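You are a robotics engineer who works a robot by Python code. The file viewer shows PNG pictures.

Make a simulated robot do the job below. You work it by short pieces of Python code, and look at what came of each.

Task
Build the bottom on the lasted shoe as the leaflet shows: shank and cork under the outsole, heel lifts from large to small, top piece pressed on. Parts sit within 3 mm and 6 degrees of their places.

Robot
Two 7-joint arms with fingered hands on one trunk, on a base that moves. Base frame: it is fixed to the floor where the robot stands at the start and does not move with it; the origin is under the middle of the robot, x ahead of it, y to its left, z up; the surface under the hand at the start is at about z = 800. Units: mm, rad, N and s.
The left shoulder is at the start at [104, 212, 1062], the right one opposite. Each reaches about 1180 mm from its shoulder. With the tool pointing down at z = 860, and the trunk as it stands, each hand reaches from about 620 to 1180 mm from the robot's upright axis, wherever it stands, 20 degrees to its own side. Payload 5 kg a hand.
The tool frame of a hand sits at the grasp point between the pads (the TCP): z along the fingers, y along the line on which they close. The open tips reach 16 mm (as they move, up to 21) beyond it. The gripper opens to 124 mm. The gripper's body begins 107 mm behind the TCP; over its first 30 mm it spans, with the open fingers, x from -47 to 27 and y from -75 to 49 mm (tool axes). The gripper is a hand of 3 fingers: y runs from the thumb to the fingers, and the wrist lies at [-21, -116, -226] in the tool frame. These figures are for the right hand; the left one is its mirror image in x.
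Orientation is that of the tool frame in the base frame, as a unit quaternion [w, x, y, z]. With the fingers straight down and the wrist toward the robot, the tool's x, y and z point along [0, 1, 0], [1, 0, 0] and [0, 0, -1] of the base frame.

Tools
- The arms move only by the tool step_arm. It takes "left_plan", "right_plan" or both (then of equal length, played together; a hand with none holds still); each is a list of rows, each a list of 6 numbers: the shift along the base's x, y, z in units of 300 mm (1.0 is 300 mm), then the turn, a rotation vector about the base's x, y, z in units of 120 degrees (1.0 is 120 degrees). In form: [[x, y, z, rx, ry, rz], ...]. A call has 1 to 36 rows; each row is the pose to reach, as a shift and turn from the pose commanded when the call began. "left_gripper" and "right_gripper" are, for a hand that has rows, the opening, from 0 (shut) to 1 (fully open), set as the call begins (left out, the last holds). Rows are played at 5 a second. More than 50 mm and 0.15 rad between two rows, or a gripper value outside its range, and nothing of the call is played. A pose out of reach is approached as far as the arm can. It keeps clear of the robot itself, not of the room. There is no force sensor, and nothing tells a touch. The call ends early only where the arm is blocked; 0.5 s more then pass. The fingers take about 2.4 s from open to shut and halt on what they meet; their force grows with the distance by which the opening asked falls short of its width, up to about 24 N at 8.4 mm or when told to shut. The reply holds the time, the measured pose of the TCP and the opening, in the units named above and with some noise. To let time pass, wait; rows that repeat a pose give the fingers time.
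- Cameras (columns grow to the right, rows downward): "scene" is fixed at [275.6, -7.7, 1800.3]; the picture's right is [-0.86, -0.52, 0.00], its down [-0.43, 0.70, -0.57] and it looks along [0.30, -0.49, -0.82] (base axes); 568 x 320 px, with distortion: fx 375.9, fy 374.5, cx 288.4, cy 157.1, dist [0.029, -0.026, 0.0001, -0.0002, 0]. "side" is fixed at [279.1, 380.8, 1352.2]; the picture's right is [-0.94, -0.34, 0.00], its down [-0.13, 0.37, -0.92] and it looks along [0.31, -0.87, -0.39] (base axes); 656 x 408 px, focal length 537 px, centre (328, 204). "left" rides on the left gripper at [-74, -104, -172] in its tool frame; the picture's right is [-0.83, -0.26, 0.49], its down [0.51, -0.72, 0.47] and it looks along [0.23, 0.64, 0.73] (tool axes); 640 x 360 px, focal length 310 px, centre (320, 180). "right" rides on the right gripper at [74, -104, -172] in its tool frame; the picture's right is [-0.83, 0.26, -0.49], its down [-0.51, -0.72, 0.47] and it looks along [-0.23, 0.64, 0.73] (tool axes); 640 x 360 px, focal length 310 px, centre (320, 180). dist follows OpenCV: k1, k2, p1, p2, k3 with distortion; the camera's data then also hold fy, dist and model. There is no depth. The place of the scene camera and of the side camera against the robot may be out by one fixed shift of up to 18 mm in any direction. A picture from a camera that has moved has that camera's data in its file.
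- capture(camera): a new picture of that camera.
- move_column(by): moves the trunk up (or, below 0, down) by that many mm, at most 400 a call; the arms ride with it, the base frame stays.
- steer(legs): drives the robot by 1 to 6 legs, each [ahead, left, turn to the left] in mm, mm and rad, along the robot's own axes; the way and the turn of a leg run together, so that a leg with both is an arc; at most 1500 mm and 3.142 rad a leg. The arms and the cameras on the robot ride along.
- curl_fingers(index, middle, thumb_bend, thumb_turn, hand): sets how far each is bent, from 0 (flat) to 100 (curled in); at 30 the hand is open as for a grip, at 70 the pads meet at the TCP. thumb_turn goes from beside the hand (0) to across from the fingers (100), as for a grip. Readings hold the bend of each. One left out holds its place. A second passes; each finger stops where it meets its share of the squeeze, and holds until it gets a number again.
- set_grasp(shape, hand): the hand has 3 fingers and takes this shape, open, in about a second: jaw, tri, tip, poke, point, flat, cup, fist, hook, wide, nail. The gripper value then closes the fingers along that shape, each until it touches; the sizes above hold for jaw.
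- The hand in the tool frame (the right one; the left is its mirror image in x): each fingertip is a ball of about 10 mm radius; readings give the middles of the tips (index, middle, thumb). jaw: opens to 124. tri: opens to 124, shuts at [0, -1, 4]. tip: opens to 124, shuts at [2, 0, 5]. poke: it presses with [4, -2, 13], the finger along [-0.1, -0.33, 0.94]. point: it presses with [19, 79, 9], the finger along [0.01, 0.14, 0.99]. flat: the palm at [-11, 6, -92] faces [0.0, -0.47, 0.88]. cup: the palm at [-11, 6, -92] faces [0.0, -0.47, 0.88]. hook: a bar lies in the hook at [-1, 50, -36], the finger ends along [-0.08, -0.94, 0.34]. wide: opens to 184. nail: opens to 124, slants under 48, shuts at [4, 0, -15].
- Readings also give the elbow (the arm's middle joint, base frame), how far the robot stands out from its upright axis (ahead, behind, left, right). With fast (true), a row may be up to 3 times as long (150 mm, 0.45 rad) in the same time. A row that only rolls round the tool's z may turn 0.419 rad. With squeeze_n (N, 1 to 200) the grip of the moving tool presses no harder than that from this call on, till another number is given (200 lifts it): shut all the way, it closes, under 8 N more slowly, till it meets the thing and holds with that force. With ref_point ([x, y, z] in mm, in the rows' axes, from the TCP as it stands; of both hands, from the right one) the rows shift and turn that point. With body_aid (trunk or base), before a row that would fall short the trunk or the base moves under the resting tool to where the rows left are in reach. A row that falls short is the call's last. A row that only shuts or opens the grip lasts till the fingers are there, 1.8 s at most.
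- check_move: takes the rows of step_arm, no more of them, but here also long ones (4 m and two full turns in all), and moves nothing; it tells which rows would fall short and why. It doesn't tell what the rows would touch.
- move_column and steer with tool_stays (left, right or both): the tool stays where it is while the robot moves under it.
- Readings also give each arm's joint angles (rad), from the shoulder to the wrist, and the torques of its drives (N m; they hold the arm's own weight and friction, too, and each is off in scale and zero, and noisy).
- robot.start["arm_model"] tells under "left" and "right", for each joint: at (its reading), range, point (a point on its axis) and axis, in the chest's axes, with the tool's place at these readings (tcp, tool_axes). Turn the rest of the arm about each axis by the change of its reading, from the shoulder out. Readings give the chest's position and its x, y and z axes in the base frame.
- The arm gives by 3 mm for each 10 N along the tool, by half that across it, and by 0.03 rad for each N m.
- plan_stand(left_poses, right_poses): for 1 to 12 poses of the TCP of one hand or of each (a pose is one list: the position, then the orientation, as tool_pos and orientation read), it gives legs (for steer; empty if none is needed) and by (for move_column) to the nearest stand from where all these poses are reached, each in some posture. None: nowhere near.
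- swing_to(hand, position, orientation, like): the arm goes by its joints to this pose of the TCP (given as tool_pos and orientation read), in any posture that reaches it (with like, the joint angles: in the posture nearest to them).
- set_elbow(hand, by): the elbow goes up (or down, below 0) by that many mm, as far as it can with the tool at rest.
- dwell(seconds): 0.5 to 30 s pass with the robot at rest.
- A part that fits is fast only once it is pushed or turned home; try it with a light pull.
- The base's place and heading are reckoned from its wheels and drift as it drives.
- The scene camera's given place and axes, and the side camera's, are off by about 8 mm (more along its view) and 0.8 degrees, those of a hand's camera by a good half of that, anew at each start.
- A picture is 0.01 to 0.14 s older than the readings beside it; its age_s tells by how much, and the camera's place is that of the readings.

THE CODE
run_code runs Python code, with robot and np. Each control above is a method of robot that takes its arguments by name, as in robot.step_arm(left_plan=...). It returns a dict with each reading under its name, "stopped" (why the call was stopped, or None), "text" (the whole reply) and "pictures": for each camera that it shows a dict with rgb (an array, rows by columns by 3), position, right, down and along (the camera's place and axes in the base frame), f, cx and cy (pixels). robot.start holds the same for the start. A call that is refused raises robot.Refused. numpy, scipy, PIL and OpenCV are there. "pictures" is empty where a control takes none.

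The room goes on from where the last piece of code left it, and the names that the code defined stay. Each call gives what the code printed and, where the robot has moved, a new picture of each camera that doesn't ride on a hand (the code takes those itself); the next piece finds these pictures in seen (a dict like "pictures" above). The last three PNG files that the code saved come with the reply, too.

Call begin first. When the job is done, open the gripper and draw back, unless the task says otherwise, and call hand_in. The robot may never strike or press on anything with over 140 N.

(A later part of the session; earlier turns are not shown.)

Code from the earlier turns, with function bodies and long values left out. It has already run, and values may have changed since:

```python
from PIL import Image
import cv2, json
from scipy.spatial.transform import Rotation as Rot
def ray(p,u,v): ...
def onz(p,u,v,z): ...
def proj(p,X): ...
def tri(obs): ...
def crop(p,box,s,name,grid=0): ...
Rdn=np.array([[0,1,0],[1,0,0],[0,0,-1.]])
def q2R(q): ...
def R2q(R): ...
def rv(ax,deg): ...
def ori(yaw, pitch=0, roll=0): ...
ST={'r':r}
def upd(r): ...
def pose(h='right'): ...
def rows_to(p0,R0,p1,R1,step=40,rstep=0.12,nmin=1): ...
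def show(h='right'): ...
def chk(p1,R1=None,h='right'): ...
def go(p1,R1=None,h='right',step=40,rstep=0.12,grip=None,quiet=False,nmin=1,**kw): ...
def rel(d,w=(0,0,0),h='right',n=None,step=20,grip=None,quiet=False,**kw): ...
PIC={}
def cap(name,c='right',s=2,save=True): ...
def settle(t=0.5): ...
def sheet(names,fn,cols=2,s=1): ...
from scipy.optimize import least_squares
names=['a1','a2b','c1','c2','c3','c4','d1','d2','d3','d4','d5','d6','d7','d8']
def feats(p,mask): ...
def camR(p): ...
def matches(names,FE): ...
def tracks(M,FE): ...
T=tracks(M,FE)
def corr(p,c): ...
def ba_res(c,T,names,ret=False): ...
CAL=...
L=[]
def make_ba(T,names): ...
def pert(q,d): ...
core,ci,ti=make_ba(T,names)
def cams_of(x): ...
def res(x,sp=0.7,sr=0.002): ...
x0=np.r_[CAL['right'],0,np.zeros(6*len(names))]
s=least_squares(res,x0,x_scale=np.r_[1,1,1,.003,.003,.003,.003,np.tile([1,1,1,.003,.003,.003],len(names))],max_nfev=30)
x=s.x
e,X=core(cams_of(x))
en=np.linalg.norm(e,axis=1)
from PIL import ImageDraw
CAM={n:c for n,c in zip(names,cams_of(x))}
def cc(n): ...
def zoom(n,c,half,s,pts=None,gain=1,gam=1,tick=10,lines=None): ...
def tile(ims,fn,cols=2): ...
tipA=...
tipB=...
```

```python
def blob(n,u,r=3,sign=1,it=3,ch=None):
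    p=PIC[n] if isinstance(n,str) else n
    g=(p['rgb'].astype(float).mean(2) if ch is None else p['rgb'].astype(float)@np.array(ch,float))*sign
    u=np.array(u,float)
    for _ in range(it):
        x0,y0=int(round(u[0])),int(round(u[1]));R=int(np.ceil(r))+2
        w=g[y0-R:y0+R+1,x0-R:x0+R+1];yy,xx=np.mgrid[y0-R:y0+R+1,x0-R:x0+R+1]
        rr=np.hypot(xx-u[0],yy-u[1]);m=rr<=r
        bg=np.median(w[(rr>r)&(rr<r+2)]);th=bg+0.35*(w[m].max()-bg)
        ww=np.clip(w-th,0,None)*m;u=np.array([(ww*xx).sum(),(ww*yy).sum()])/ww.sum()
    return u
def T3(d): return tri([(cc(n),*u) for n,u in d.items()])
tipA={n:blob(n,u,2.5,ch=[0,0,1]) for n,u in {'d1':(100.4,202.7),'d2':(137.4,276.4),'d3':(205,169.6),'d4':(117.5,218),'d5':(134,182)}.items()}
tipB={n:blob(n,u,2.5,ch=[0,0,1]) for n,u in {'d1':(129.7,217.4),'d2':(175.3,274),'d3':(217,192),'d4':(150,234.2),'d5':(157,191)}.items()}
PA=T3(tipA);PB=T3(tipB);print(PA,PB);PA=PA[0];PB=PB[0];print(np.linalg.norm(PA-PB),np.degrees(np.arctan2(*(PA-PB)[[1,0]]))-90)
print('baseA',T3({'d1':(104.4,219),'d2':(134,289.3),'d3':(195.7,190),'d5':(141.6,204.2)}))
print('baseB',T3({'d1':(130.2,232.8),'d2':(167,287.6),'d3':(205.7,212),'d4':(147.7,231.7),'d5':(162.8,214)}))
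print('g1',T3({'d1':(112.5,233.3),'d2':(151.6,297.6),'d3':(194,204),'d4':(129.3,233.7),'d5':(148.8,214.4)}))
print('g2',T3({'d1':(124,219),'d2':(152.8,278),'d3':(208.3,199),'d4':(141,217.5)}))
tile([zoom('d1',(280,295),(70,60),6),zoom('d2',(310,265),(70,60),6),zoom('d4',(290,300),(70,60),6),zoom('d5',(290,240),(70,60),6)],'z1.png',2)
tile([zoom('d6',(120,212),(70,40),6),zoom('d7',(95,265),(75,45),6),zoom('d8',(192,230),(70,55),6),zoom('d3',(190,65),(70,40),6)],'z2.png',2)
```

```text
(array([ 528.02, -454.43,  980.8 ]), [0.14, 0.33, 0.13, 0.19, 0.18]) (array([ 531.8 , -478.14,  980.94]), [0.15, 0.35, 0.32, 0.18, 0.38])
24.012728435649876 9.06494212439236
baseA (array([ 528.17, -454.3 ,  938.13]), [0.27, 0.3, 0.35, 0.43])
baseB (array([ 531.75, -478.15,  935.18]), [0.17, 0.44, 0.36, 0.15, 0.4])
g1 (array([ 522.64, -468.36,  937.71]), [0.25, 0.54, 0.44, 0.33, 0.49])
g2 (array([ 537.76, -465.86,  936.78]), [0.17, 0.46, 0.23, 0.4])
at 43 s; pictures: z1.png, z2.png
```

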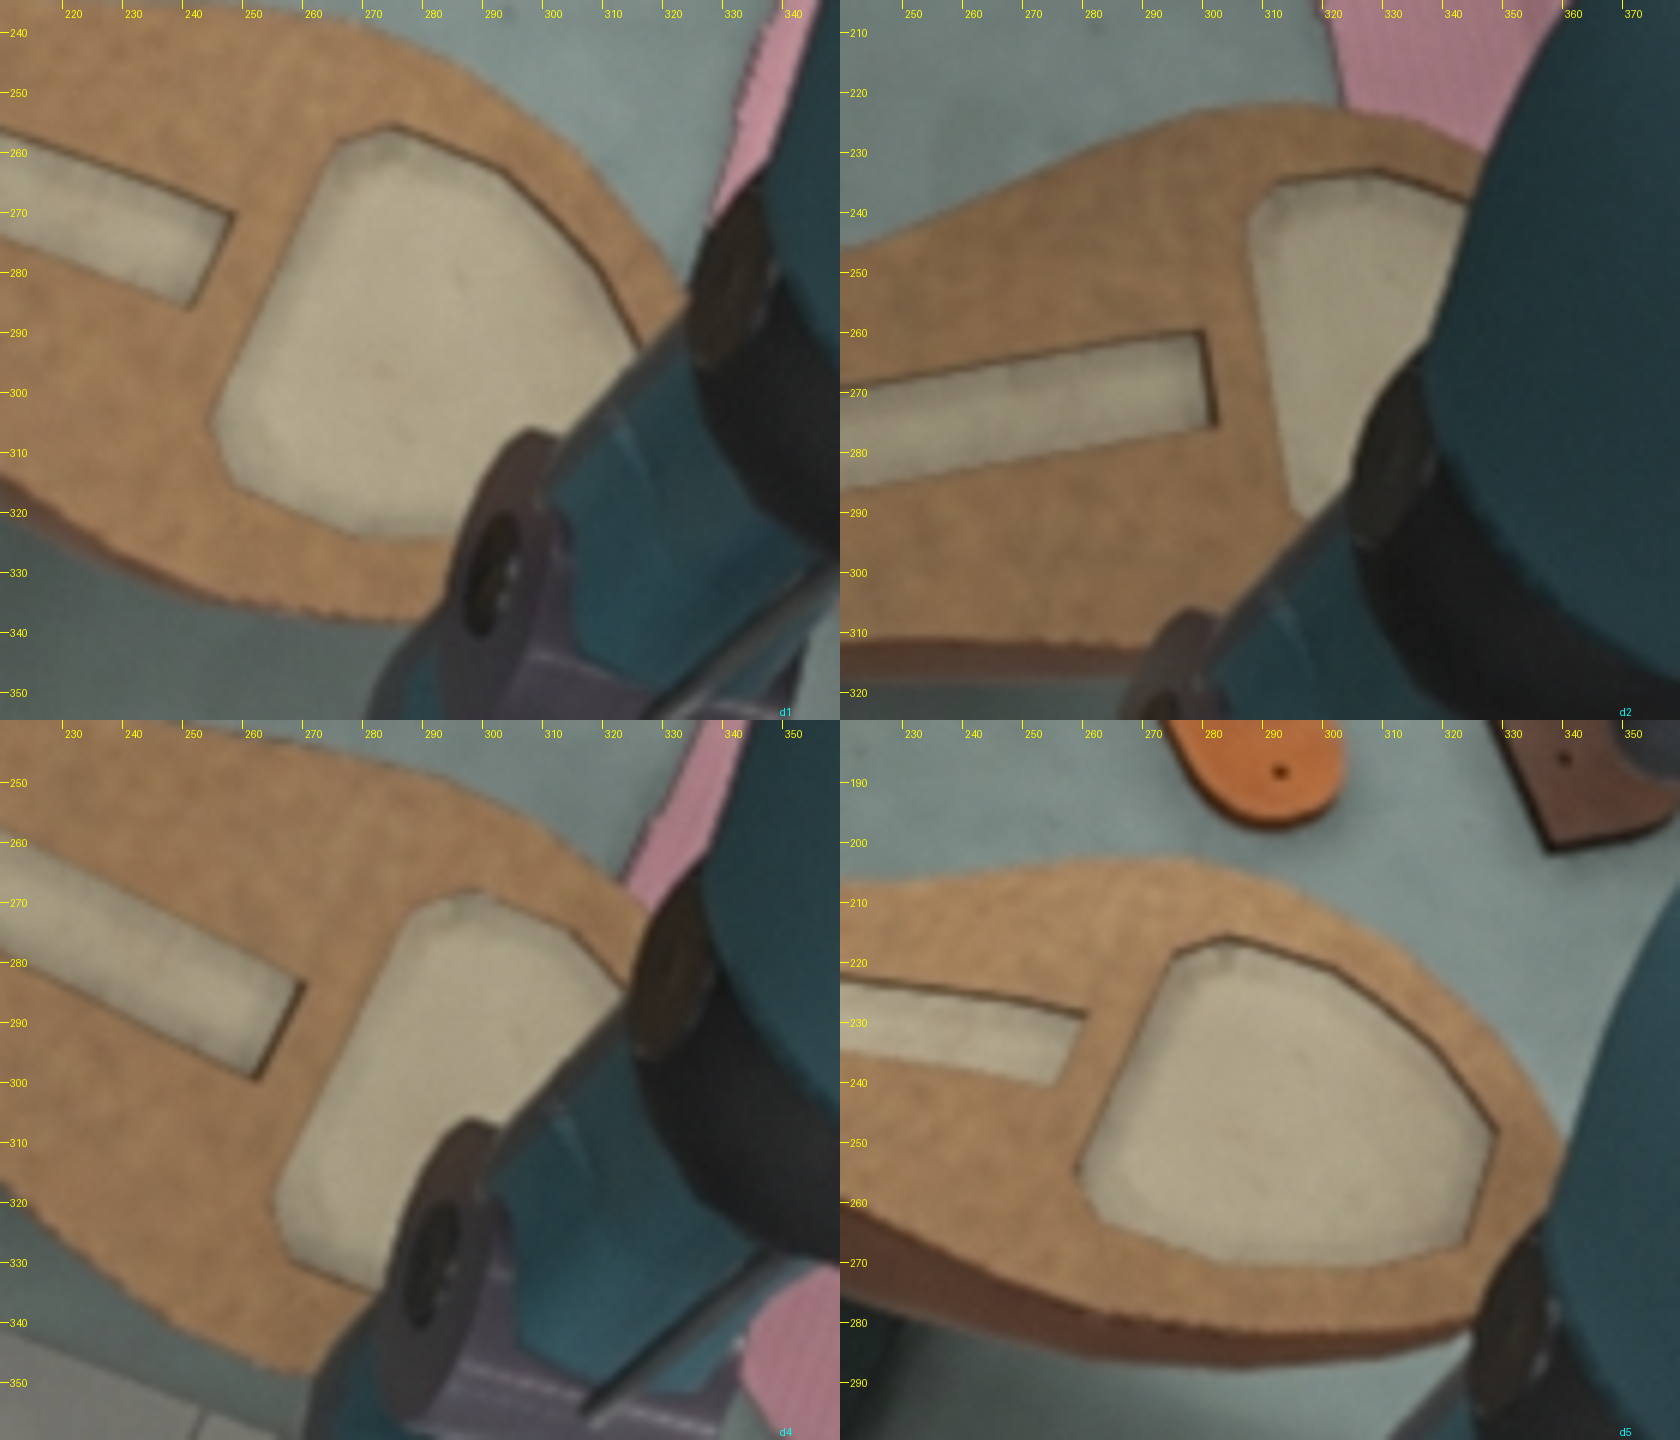

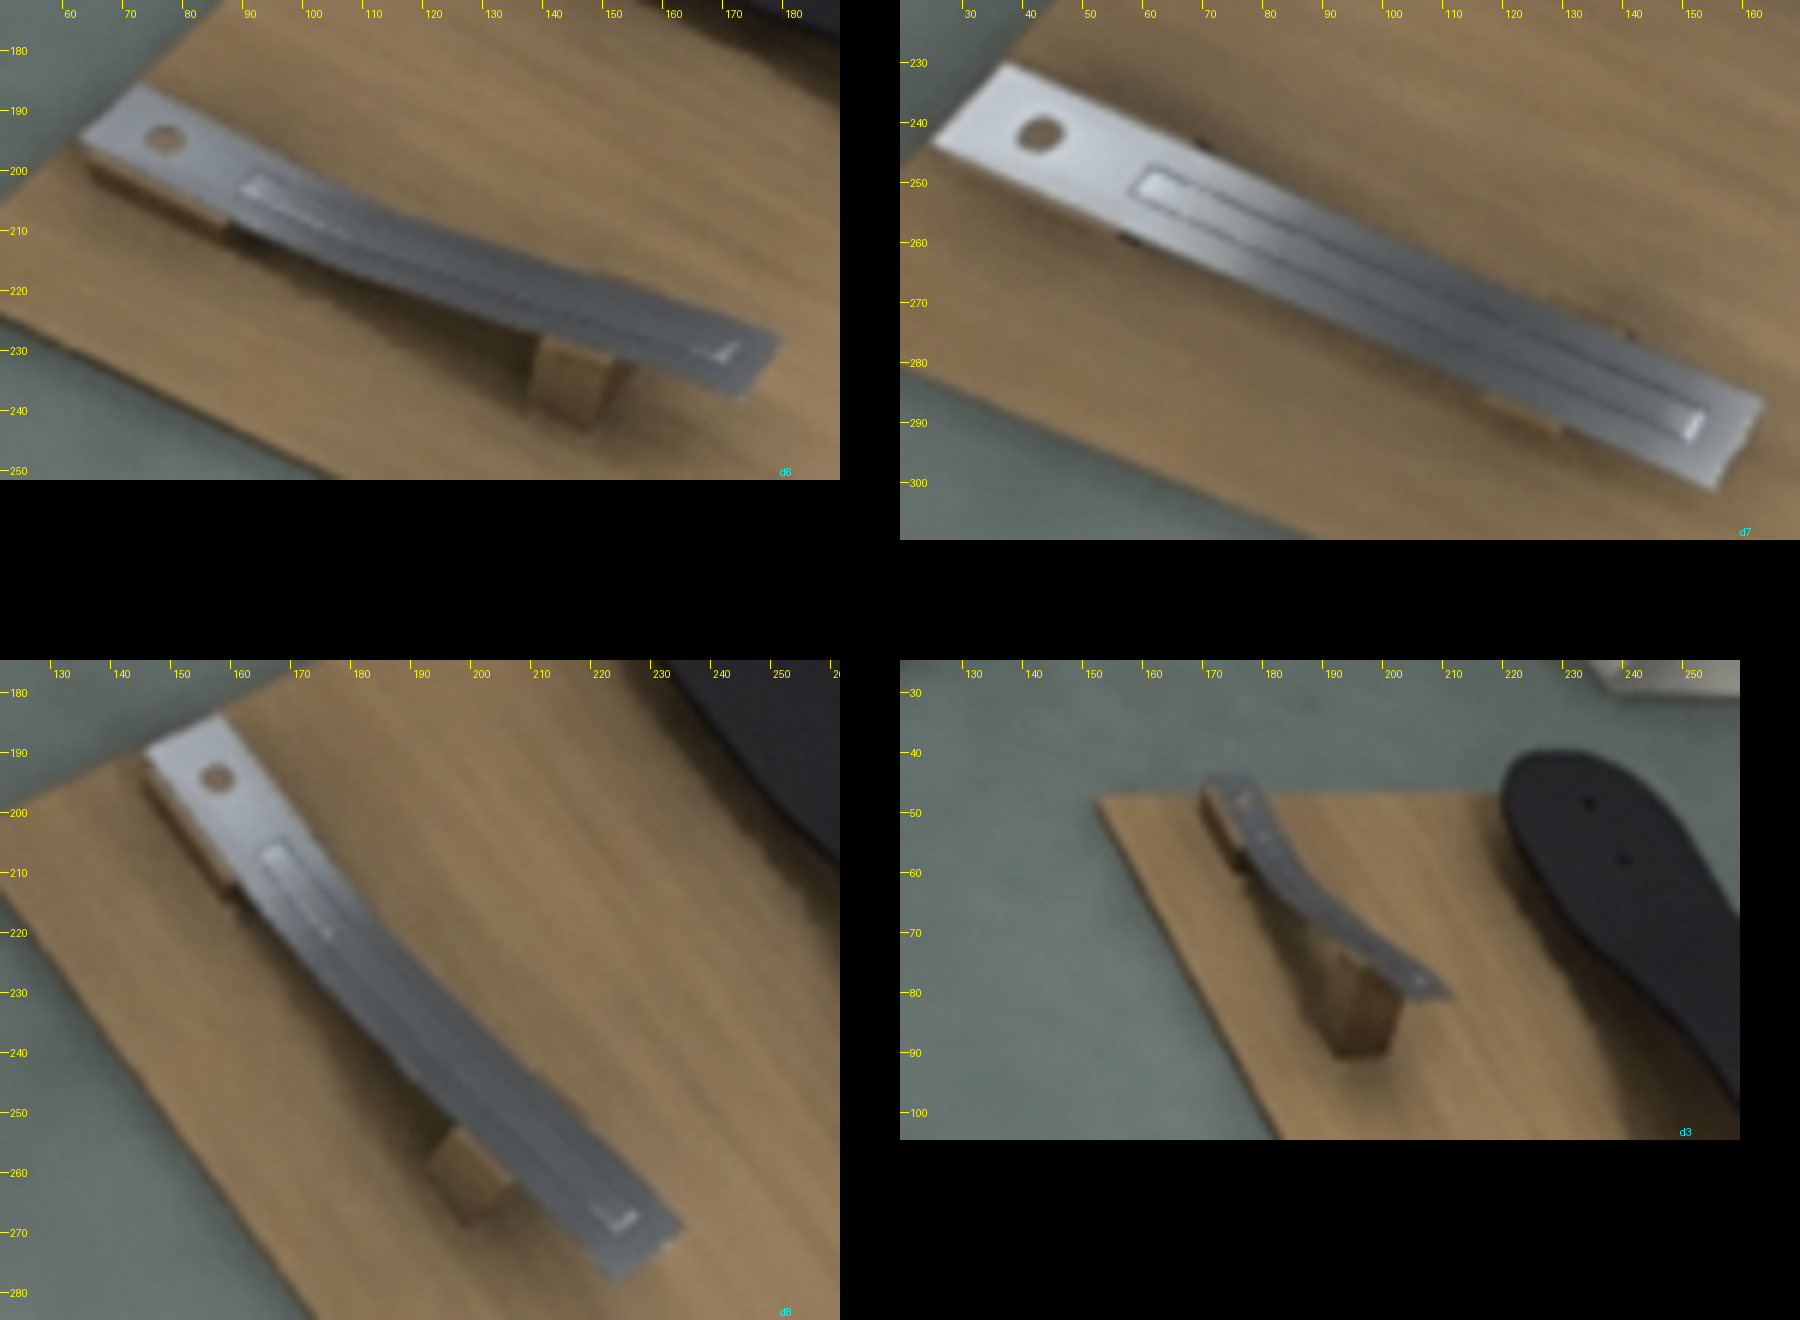

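```python
YAW=9.2
def L(X,o=None,yaw=None):
    o=PB if o is None else o;yaw=YAW if yaw is None else yaw
    d=np.array(X)-o;c,s_=np.cos(np.radians(yaw)),np.sin(np.radians(yaw))
    return np.array([d[0]*c+d[1]*s_,-d[0]*s_+d[1]*c,X[2]])
def W(a,b,z,o=None,yaw=None):
    o=PB if o is None else o;yaw=YAW if yaw is None else yaw
    c,s_=np.cos(np.radians(yaw)),np.sin(np.radians(yaw))
    return np.array([o[0]+a*c-b*s_,o[1]+a*s_+b*c,z])
G={}
for k,d in {'g3':{'d1':(241.2,286.3),'d2':(302.6,276),'d4':(262.6,300),'d5':(255.3,240.6)},
 'g4':{'d1':(249,270),'d2':(300.3,259.3),'d4':(270.7,283.3),'d5':(261,228.3)},
 'c1':{'d1':(244.3,305),'d4':(265,319.5),'d5':(258.6,254.3),'d2':(314.6,289.3)},
 'c2':{'d1':(248.7,315.3),'d4':(268.3,329.3),'d5':(262.7,263)},
 'c3':{'d1':(265.7,258.3),'d2':(307.4,241),'d4':(288,271.3),'d5':(275,218.3)},
 'c4':{'d1':(275,255),'d2':(312,235),'d4':(298,267.5),'d5':(284,215.2)},
 'c5':{'d1':(293,263),'d2':(329.3,232.5),'d4':(314.5,274.5),'d5':(302,221)},
 'c6':{'d1':(309,278.3),'d5':(318.5,233.5)}}.items():
    X,e=T3(d);G[k]=X;print(k,X,L(X),e)
SH={}
for k,d in {'hole':{'d6':(77,194.7),'d7':(43,242),'d8':(157.8,194.3),'d3':(176.7,47.7)},
 'h1':{'d6':(62.7,194.6),'d7':(24.7,243.3),'d8':(145.5,189.6)},'h2':{'d6':(73,185.3),'d7':(37,230),'d8':(158,183.3)},
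 't1':{'d6':(173,238.3),'d7':(155.3,301.3),'d8':(224,278.3),'d3':(204.3,81.5)},'t2':{'d6':(180,227.6),'d7':(163.7,286.3),'d8':(235.7,269),'d3':(212,80.7)},
 'rib':{'d6':(170,230.7),'d7':(151.7,290.5),'d8':(225.7,268.3),'d3':(206.2,78)}}.items():
    X,e=T3(d);SH[k]=X;print(k,X,L(X,SH['hole']),e)
```

```text
g3 [ 541.14 -585.69  974.6 ] [  -7.97 -107.66  974.6 ] [0.32, 0.53, 0.16, 0.54]
g4 [ 556.2  -583.22  974.65] [   7.29 -107.63  974.65] [0.24, 0.25, 0.13, 0.16]
c1 [ 529.64 -596.55  977.21] [ -21.06 -116.54  977.21] [0.44, 0.34, 0.51, 0.73]
c2 [ 524.76 -604.61  977.67] [ -27.16 -123.72  977.67] [0.31, 0.18, 0.27]
c3 [ 573.44 -589.66  977.17] [  23.27 -116.74  977.17] [0.23, 0.53, 0.29, 0.3]
c4 [ 581.54 -595.67  976.93] [  30.31 -123.97  976.93] [0.11, 0.63, 0.37, 0.32]
c5 [ 586.52 -615.23  976.93] [  32.1  -144.07  976.93] [0.28, 0.36, 0.34, 0.25]
c6 [ 584.19 -637.4   975.64] [  26.25 -165.59  975.64] [0.02, 0.02]
hole [ 608.94 -130.8   817.35] [  0.     0.   817.35] [0.11, 0.16, 0.16, 0.38]
h1 [ 600.84 -122.02  817.32] [ -6.59   9.96 817.32] [0.32, 0.16, 0.16]
h2 [ 613.62 -120.22  818.04] [  6.31   9.69 818.04] [0.45, 0.13, 0.33]
t1 [ 618.88 -237.02  853.01] [  -7.16 -106.44  853.01] [0.14, 0.49, 0.49, 0.35]
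t2 [ 631.62 -234.69  853.22] [   5.78 -106.18  853.22] [0.16, 0.14, 0.15, 0.18]
rib [ 623.87 -229.47  852.75] [ -1.04 -99.79 852.75] [0.57, 0.17, 0.47, 0.16]
at 43 s; pictures: none, as the robot has not moved
```

```python
def mount(h):
    p=robot.start['pictures'].get(h) or None
    return p
pl=cap('l0','left',save=False)
def get_mount(p):
    return p['tR'].T@(np.array(p['position'])-p['tp']), p['tR'].T@camR(p)
MT={'left':get_mount(pl)}
ms=[get_mount(PIC[n]) for n in names];MT['right']=(np.mean([m[0] for m in ms],0),Rot.from_matrix([m[1] for m in ms]).mean().as_matrix())
print(MT)
def look(h,C,Tg,uv=(450,170),roll=0):
    C=np.array(C,float);a=np.array(Tg,float)-C;a/=np.linalg.norm(a)
    r_=np.cross(a,[0,0,1]);r_/=np.linalg.norm(r_);d=np.cross(a,r_)
    Rw=rv(a,roll)@np.array([r_,d,a]).T
    v=np.array([(uv[0]-320)/310,(uv[1]-180)/310,1]);v/=np.linalg.norm(v)
    w=np.cross(v,[0,0,1]);Rv=Rot.from_rotvec(w/np.linalg.norm(w)*np.arccos(v[2])).as_matrix() if np.linalg.norm(w)>1e-9 else np.eye(3)
    Rc=Rw@Rv;U,_,Vt=np.linalg.svd(MT[h][1]);Rt=Rc@(U@Vt).T
    return C-Rt@MT[h][0],Rt
def eul(R):
    e=Rot.from_matrix(R@Rdn.T).as_euler('ZXY',degrees=True);return np.array([e[0],e[1],-e[2]])
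def wrist(p,R,h='right'): return p+R@np.array([-21 if h=='right' else 21,-116,-226])
for C,Tg,roll in [([520,50,1020],[640,-250,960],30),([520,50,1020],[640,-250,960],0),([480,-170,1080],[530,-466,975],30),([480,-170,1080],[530,-466,975],0),([400,-200,1080],[530,-466,975],30),([400,-200,1080],[530,-466,975],0)]:
    p_,R_=look('left',C,Tg,roll=roll);print(p_,eul(R_),'wrist',wrist(p_,R_,'left'));print(chk(p_,R_,'left'))
```

```text
{'left': (array([ -71.8, -105.2, -173.6]), array([[-0.83,  0.51,  0.23],
       [-0.26, -0.72,  0.64],
       [ 0.49,  0.47,  0.73]])), 'right': (array([  73.34, -104.25, -171.24]), array([[-0.83, -0.51, -0.23],
       [ 0.26, -0.72,  0.64],
       [-0.49,  0.47,  0.73]]))}
[679.27 -90.36 984.06] [-61.23   0.42  48.43] wrist [ 578.86  135.21 1047.37]
every row is in reach
left fingertips at the last pose, as now bent (base frame): [[693.0, -136.0, 1038.0], [716.0, -125.0, 1038.0], [655.0, -47.0, 932.0]]
[663.78 -87.16 937.08] [-54.26 -28.6   42.98] wrist [ 572.69  141.66 1002.78]
every row is in reach
left fingertips at the last pose, as now bent (base frame): [[705.0, -120.0, 984.0], [723.0, -109.0, 972.0], [612.0, -57.0, 896.0]]
[ 604.69 -333.3  1015.63] [-73.59   1.48  39.74] wrist [ 556.36 -103.94 1115.77]
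left hand would fall short: row 11 (row 11: the arm would meet the other arm; short by 26.0 mm and 0.07 rad; another posture of the arm reaches the last pose; with body_aid the robot looks for a place from which the rows are in reach)
left fingertips at the last pose, as now bent (base frame): [[609.0, -388.0, 1061.0], [633.0, -382.0, 1061.0], [588.0, -278.0, 971.0]]
[ 589.05 -319.94  970.53] [-62.1  -26.16  33.5 ] wrist [ 550.58  -89.73 1072.96]
every row is in reach
left fingertips at the last pose, as now bent (base frame): [[622.0, -368.0, 1010.0], [643.0, -358.0, 998.0], [543.0, -273.0, 936.0]]
[ 565.73 -321.03 1014.84] [-57.14   1.51  39.49] wrist [ 454.58 -115.15 1116.  ]
every row is in reach
left fingertips at the last pose, as now bent (base frame): [[586.0, -372.0, 1060.0], [608.0, -359.0, 1060.0], [535.0, -272.0, 971.0]]
[ 546.85 -312.48  969.81] [-45.53 -26.08  33.24] wrist [ 444.93 -102.99 1073.25]
every row is in reach
left fingertips at the last pose, as now bent (base frame): [[593.0, -348.0, 1009.0], [610.0, -333.0, 998.0], [490.0, -280.0, 936.0]]
at 43 s; pictures: scene, side
```

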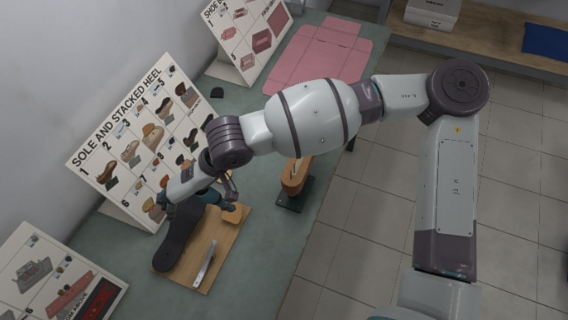

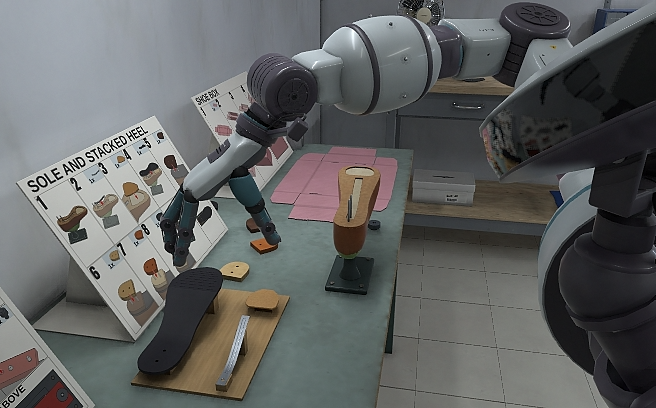

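```python
for n in names:
    m=get_mount(PIC[n]);print(n,m[0],np.degrees(Rot.from_matrix(m[1]@MT['right'][1].T).as_rotvec()))
print(pl['position'],pl['tp'],pl['read']['left_orientation'],pl['age_s']);print(ST['r']['text'])
```

```text
a1 [  73.5  -102.46 -171.55] [ 0.01  0.05 -0.03]
a2b [  73.21 -106.02 -171.81] [-0.18 -0.11 -0.07]
c1 [  73.97 -103.56 -170.66] [-0.09 -0.03 -0.09]
c2 [  74.27 -104.34 -170.32] [-0.    0.07  0.16]
c3 [  73.79 -103.78 -171.43] [-0.12 -0.01  0.15]
c4 [  74.08 -104.77 -170.93] [ 0.04 -0.06  0.1 ]
d1 [  73.99 -105.12 -172.67] [-0.02  0.03 -0.03]
d2 [  73.54 -103.38 -170.95] [ 0.04  0.04 -0.07]
d3 [  70.82 -104.14 -170.9 ] [0.05 0.08 0.03]
d4 [  72.86 -105.7  -170.09] [ 0.01 -0.15 -0.02]
d5 [  73.6  -104.47 -171.96] [ 0.07 -0.01 -0.08]
d6 [  73.19 -104.38 -170.72] [ 0.09  0.06 -0.04]
d7 [  73.5  -103.93 -172.71] [-0.09  0.02  0.04]
d8 [  72.5  -103.4  -170.61] [ 0.19  0.03 -0.06]
[ 697.2   74.6 1369.2] [ 802.4  146.4 1195.6] [0.0, 0.707, 0.707, 0.0] 0.023
time_s: 42.8
left_tool_pos: [802.4, 146.4, 1195.6]
left_orientation: [0.0, 0.707, 0.707, 0.0]
left_opening: 123.4
left_shape: jaw
left_bend: [30.0, 30.0, 30.0, 97.0]
left_fingertips: [[-8.9, 70.5, 4.2], [16.5, 72.9, 4.4], [-0.7, -72.1, 1.4]]
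left_joint angles: [2.459, 0.642, -1.082, 1.616, 1.243, -1.805, 0.853]
left_joint torques: [36.85, -7.48, 15.93, -5.52, -0.92, 1.1, 0.68]
left_elbow: [493.7, 474.1, 1162.9]
right_tool_pos: [658.9, -250.6, 964.3]
right_orientation: [-0.02, 0.46, 0.887, -0.037]
right_opening: 123.6
right_shape: jaw
right_bend: [30.0, 30.0, 30.0, 97.0]
right_fingertips: [[9.3, 71.1, 4.7], [-16.0, 71.9, 4.9], [0.0, -72.4, 1.6]]
right_joint angles: [0.031, 2.049, 0.773, 2.103, 1.806, -0.904, 0.262]
right_joint torques: [26.54, 15.56, 13.64, -3.72, -0.11, 1.53, -0.03]
right_elbow: [269.9, -626.5, 1239.0]
trunk travel left (down, up): [-242.0, 321.0]
robot x, y, heading: [-0.8, 0.6, -0.001]
stands out: [898.0, 301.0, 568.0, 719.0]
chest position: [89.7, 0.9, 1067.1]
chest axes: [[0.7911, 0.0, -0.6117], [0.0, 1.0, 0.0], [0.6117, 0.0, 0.7911]]
at 43 s; pictures: none, as the robot has not moved
```

```python
D=[];E=[]
for i,n in enumerate(names):
    p=PIC[n];d=x[7+6*i:13+6*i]
    Rt=camR(p)@MT['right'][1].T
    tc=p['tp']+Rt@MT['right'][0]-p['position']
    D.append(d[:3]);E.append(tc);print(n,d[:3],tc)
D=np.array(D);E=np.array(E);print(D.std(0),E.std(0),(D*E).sum()/(E*E).sum())
```

```text
a1 [-0.05 -0.   -0.44] [-1.66 -0.66 -0.48]
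a2b [ 0.51  0.43 -0.45] [ 1.2   0.53 -0.87]
c1 [-0.09 -0.57  0.24] [-0.9  -0.85  0.46]
c2 [-0.17 -0.04  0.57] [ 0.15 -0.93  0.93]
c3 [-0.06 -0.4  -0.42] [-0.38 -0.58 -0.3 ]
c4 [-0.04  0.09  0.42] [ 0.88 -0.22 -0.05]
d1 [ 0.84 -0.27 -0.82] [ 0.75 -0.64 -1.51]
d2 [-0.26  0.    0.41] [-0.93 -0.14  0.41]
d3 [-0.35  0.7   0.34] [-1.6   1.71  0.52]
d4 [-0.06  0.74  0.29] [1.52 1.2  0.28]
d5 [-0.12 -0.55 -0.05] [ 0.37 -0.14 -0.67]
d6 [ 0.62 -0.05 -0.21] [ 0.36 -0.03  0.76]
d7 [-0.52 -0.17  0.05] [-0.8  -0.25 -1.51]
d8 [-0.22  0.09  0.07] [-0.59  0.37  1.04]
[0.37 0.39 0.4 ] [0.98 0.74 0.81] 0.29700859190806966
at 43 s; pictures: none, as the robot has not moved
```

```python
def orth(R):
    U,_,Vt=np.linalg.svd(R);return U@Vt
MT['right']=(np.array([73.5,-104.1,-171.2]),orth(MT['right'][1]))
MT['left']=(np.array([-73.5,-104.1,-171.2]),orth(MT['left'][1]))
def fuse(p):
    h=p['cam'];Rt=orth(camR(p))@MT[h][1].T
    tc=np.array(p['position'])-Rt@MT[h][0]
    return tc+0.3*(p['tp']-tc),Rt
def cc(n):
    if isinstance(n,str) and n in CAM: return CAM[n]
    p=PIC[n] if isinstance(n,str) else n
    if p['cam'] in('left','right'):
        t,Rt=fuse(p);p=dict(p);p['position']=t+Rt@MT[p['cam']][0]
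    q=corr(p,CAL[p['cam']]) if p['cam'] in CAL else dict(p)
    if p['cam'] in('left','right'): q['cx']=319.5;q['cy']=179.5
    return q
def fine(h='right'): return fuse(cap('_'+h,h,save=False))
def go(p1,R1=None,h='right',step=40,rstep=0.12,grip=None,quiet=False,nmin=1,wait=0.5,test=True,**kw):
    p0,R0=fine(h);R1=R0 if R1 is None else R1
    rows=rows_to(p0,R0,p1,R1,step,rstep,nmin)
    assert len(rows)<=36,len(rows)
    a={h+'_plan':rows}
    if test:
        t=robot.check_move(**a)['text']
        if 'every row' not in t: raise Exception(t)
    a.update(kw)
    if grip is not None:a[h+'_gripper']=grip
    r=upd(robot.step_arm(**a))
    if wait: settle(wait)
    if not quiet: show(h)
    return r
def show(h='right'):
    r=ST['r'];p,R=fine(h)
    print(h,'t',r['time_s'],'pos',p,'yaw,roll,pitch',eul(R),'open',r[h+'_opening'],'q',np.array(r[h+'_joint angles']),'elb',r[h+'_elbow'])
go([620,-280,980],ori(10))
p_,R_=look('left',[520,30,1010],[620,-280,985],roll=30)
go(p_,R_,h='left')
cap('e1','left',save=False)
upd(robot.set_grasp(shape='nail',hand='right'));print(ST['r']['right_fingertips'],ST['r']['right_opening'],ST['r']['right_bend'])
cap('e2','left',save=False)
sheet(['e1','e2'],'sh.png',cols=1,s=2)
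```

```text
right t 44.5 pos [ 618.76 -281.08  981.35] yaw,roll,pitch [9.96 0.18 0.32] open 123.6 q [ 0.22  1.93  0.69  2.3   1.48 -1.06  0.88] elb [210.6, -651.8, 1215.8]
left t 48.1 pos [ 669.5  -116.89  998.07] yaw,roll,pitch [-65.05  -0.53  54.34] open 123.4 q [ 1.73  0.74 -1.04  2.19  0.85 -0.36  0.49] elb [440.1, 512.4, 891.0]
[[0.8, 71.1, 2.5], [-12.6, -4.4, -50.8], [0.0, -72.4, 1.6]] 116.0 [31.0, 90.0, 30.0, 97.0]
at 49 s; pictures: scene, side, sh.png
```

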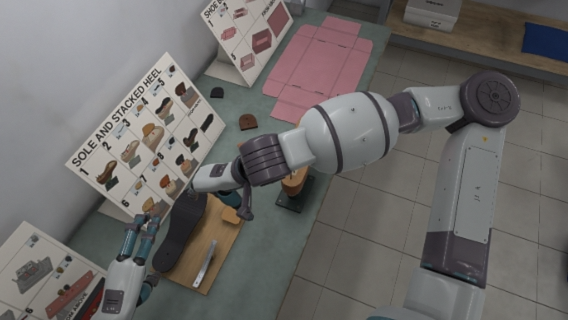

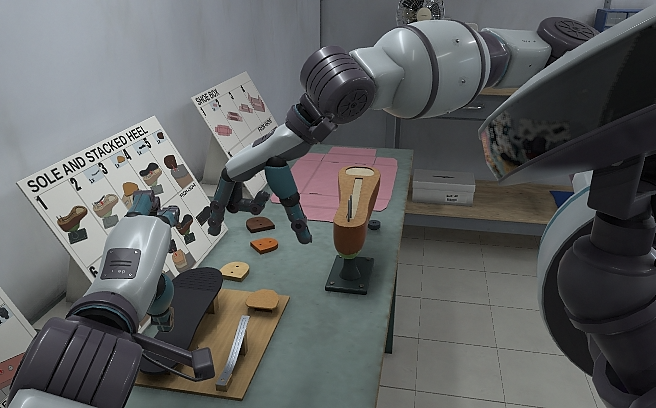

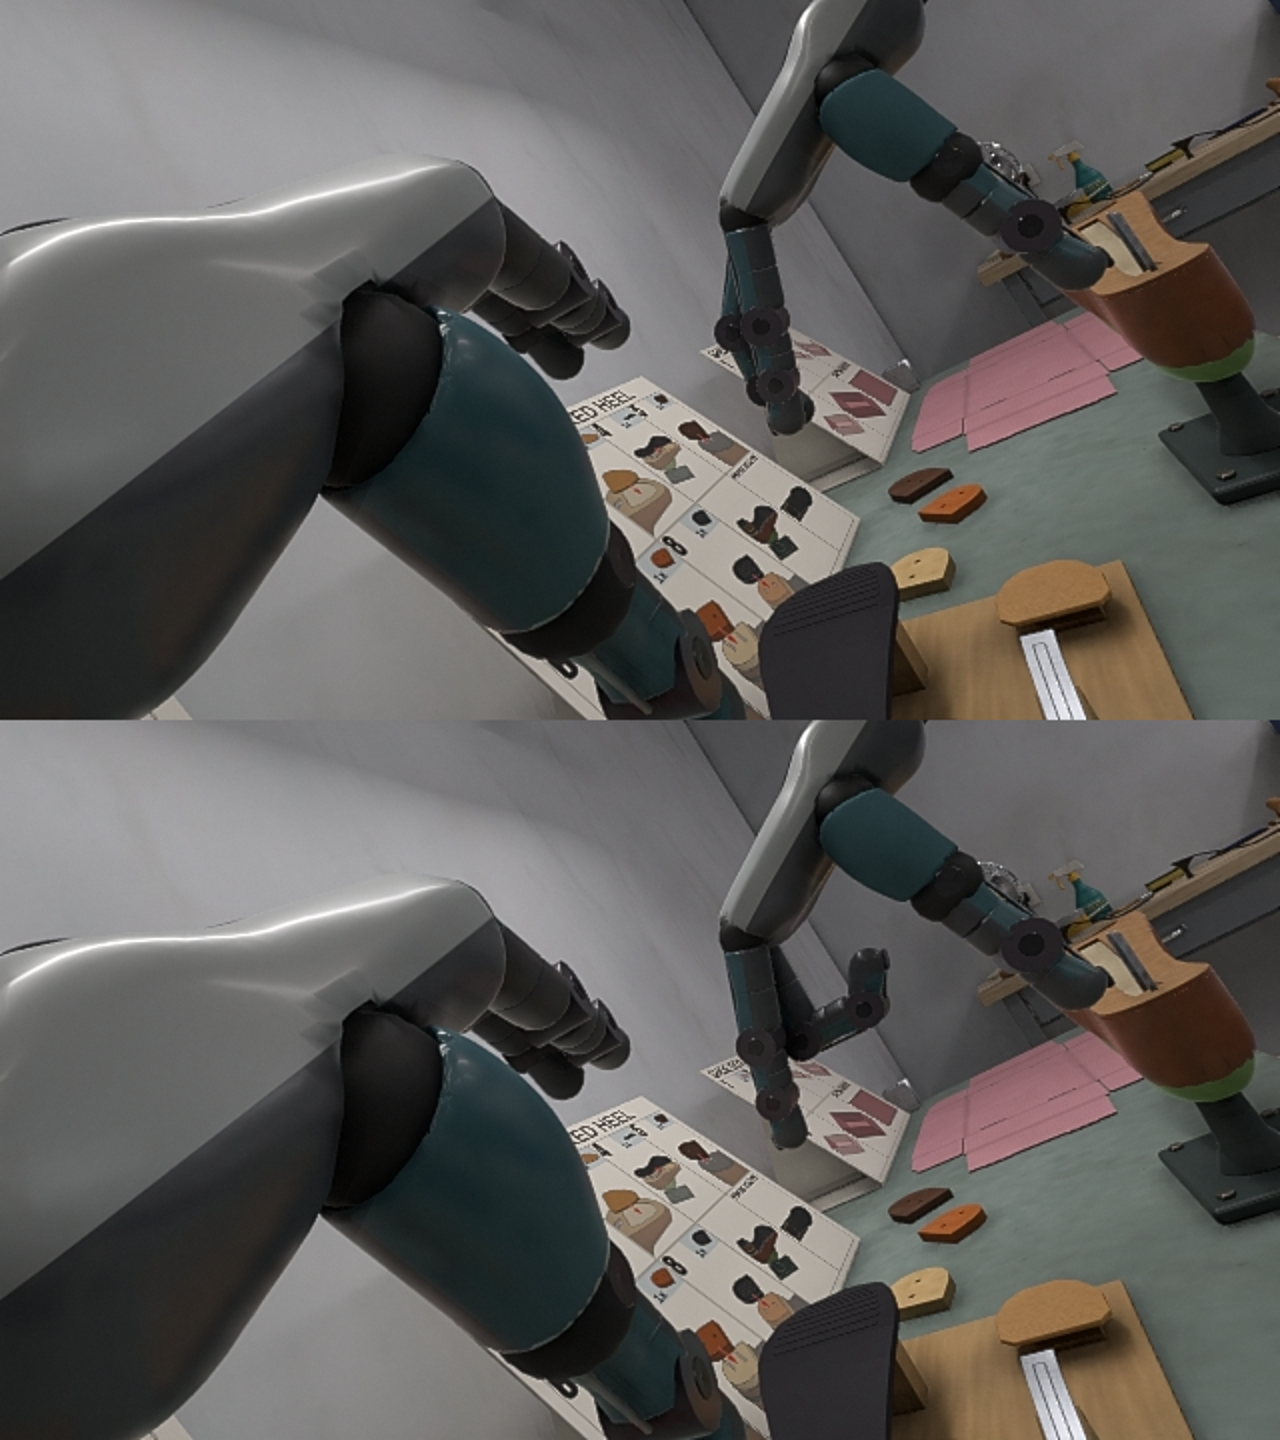

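```python
def grip(g,h='right',n=5,**kw):
    r=upd(robot.step_arm(**{h+'_plan':[[0]*6]*n,h+'_gripper':g},**kw));return r
def fing(h='right'):
    r=ST['r'];print('open',r[h+'_opening'],'bend',r[h+'_bend'],'tips',r[h+'_fingertips'])
ims=[];ims2=[]
for g in (0.55,0.38,0.28,0.2,0.1,0.0):
    grip(g,n=7);print(g,end=' ');fing();p=cap('nail%d'%(g*100),'left',save=False);ims.append(zoom(p,(450,165),(55,50),5))
    p=cap('nailr%d'%(g*100),'right',save=False);ims2.append(zoom(p,(330,225),(90,85),3,gain=1.5,tick=20))
tile(ims,'z1.png',3);tile(ims2,'z2.png',3)
```

```text
0.55 open 69.2 bend [48.0, 93.0, 50.0, 100.0] tips [[-0.3, 43.6, 1.6], [-13.2, -3.9, -56.2], [-1.5, -44.6, 0.6]]
0.38 open 47.8 bend [64.0, 93.0, 45.0, 100.0] tips [[2.6, 32.8, -13.6], [-13.5, -3.5, -57.3], [3.3, -34.2, -15.9]]
0.28 open 35.2 bend [70.0, 93.0, 50.0, 100.0] tips [[4.7, 26.7, -14.4], [-12.7, -4.0, -56.8], [2.7, -28.3, -17.1]]
0.2 open 26.2 bend [72.0, 93.0, 50.0, 100.0] tips [[6.0, 23.2, -14.7], [-12.6, -4.2, -57.0], [2.6, -22.9, -16.5]]
0.1 open 13.0 bend [73.0, 93.0, 50.0, 100.0] tips [[6.0, 16.2, -14.4], [-12.6, -4.2, -57.0], [3.2, -17.1, -17.3]]
0.0 open 0.0 bend [76.0, 100.0, 55.0, 100.0] tips [[7.2, 5.0, -15.2], [-12.5, -3.9, -71.1], [2.2, -8.4, -18.2]]
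at 65 s; pictures: scene, side, z1.png, z2.png
```

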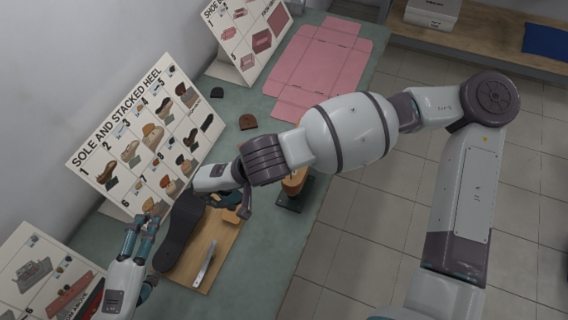

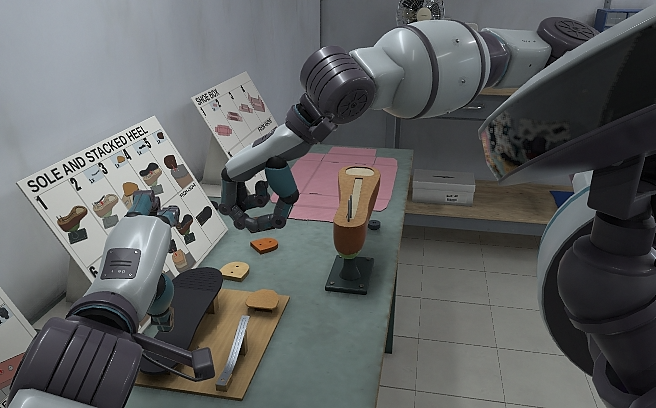

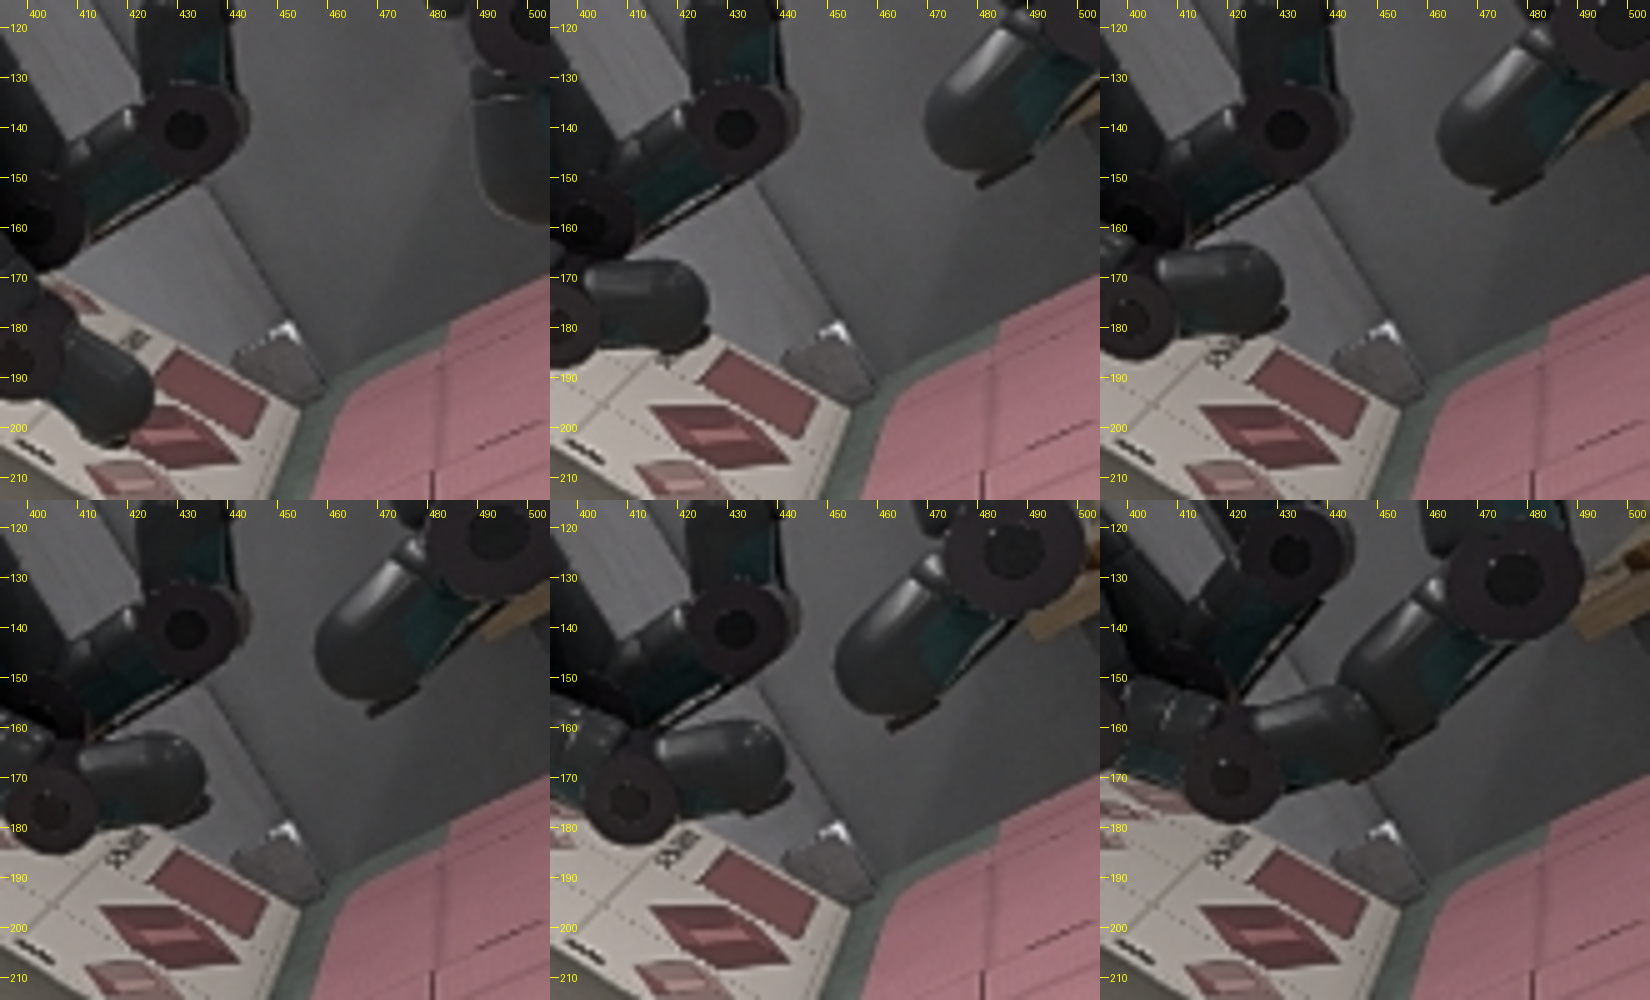

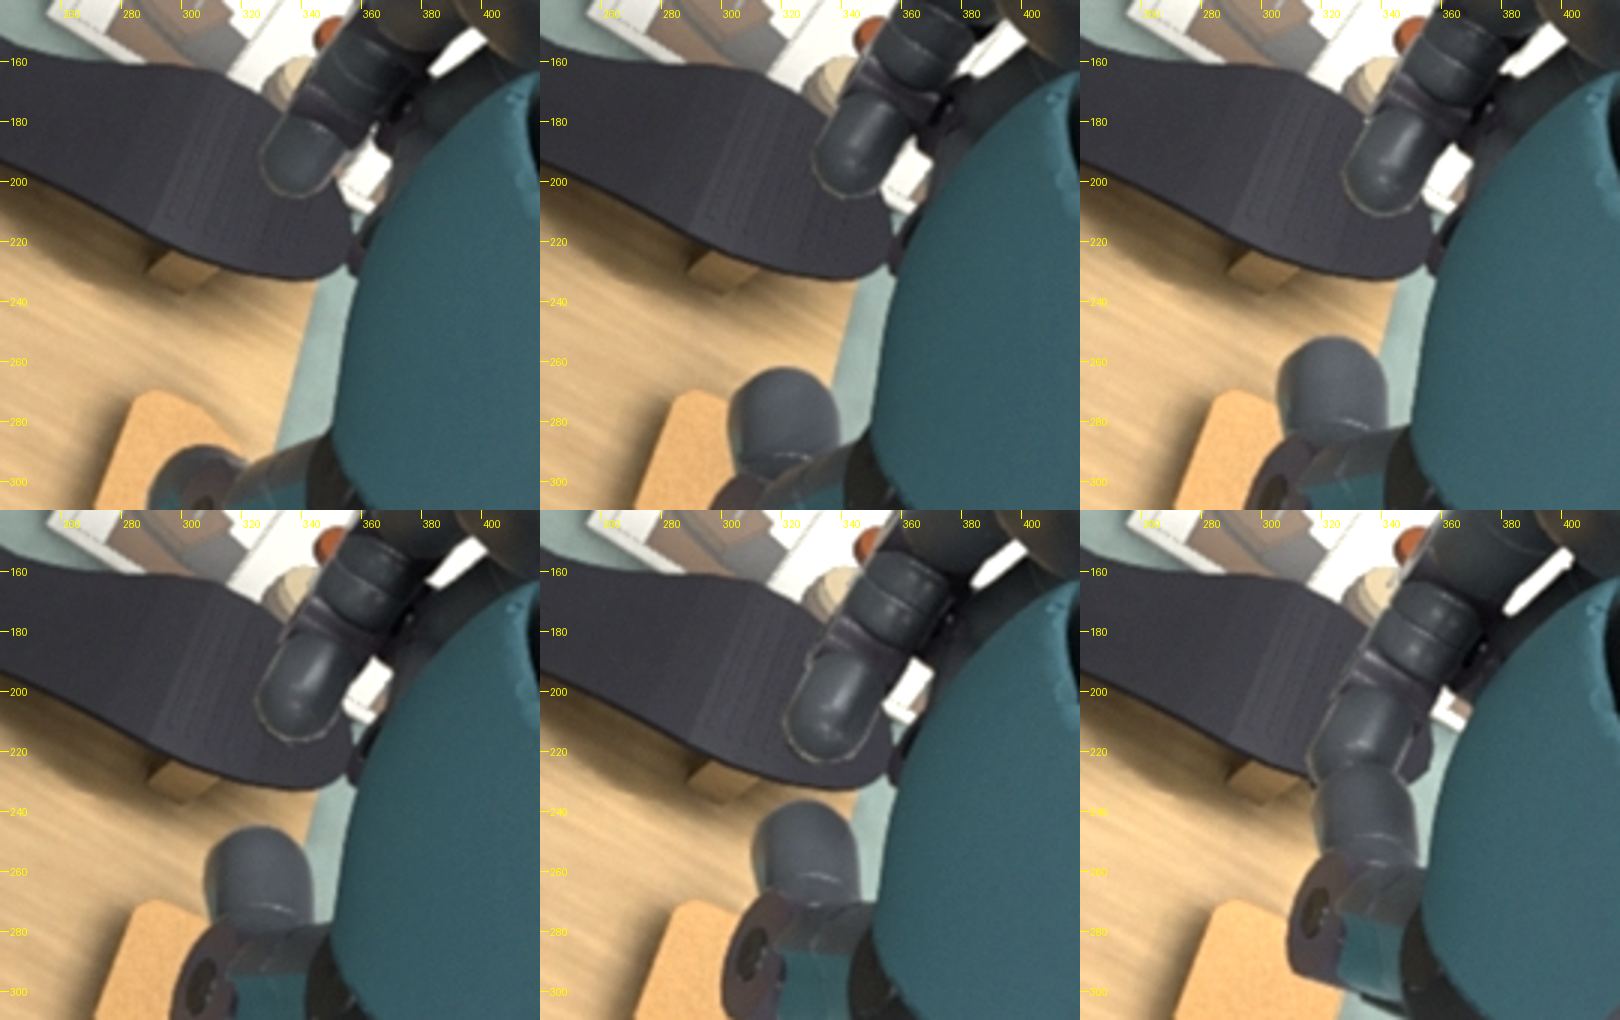

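```python
ims=[];ims2=[]
for shp in ('jaw','tri','tip'):
    upd(robot.set_grasp(shape=shp,hand='right'))
    for g in (0.45,0.1):
        grip(g,n=8);print(shp,g,end=' ');fing();p=cap(shp+'%d'%(g*100),'left',save=False);ims.append(zoom(p,(455,175),(55,50),5,gain=1.6))
        p=cap(shp+'r%d'%(g*100),'right',save=False);ims2.append(zoom(p,(330,245),(90,85),3,gain=1.5,tick=20))
tile(ims[::2]+ims[1::2],'z1.png',3);tile(ims2[::2]+ims2[1::2],'z2.png',3)
```

```text
jaw 0.45 open 55.9 bend [52.0, 52.0, 52.0, 100.0] tips [[8.0, 37.0, 5.3], [-15.6, 37.4, 4.3], [0.4, -38.3, 3.6]]
jaw 0.1 open 14.6 bend [66.0, 66.0, 65.0, 100.0] tips [[7.3, 16.0, 5.2], [-16.3, 15.7, 4.8], [-0.1, -17.1, 2.3]]
tri 0.45 open 55.6 bend [52.0, 52.0, 52.0, 100.0] tips [[12.5, 37.3, 4.5], [-12.8, 37.6, 5.4], [0.4, -38.8, 3.9]]
tri 0.1 open 11.7 bend [66.0, 66.0, 66.0, 100.0] tips [[11.7, 15.2, 4.7], [-11.6, 16.4, 5.1], [0.4, -16.5, 2.5]]
tip 0.45 open 56.0 bend [52.0, 93.0, 52.0, 100.0] tips [[0.2, 36.9, 4.8], [-12.7, -4.3, -56.4], [0.4, -39.1, 4.1]]
tip 0.1 open 12.7 bend [65.0, 93.0, 67.0, 100.0] tips [[2.7, 15.3, 5.5], [-13.9, -5.0, -56.7], [0.9, -16.7, 3.9]]
at 86 s; pictures: scene, side, z1.png, z2.png
```

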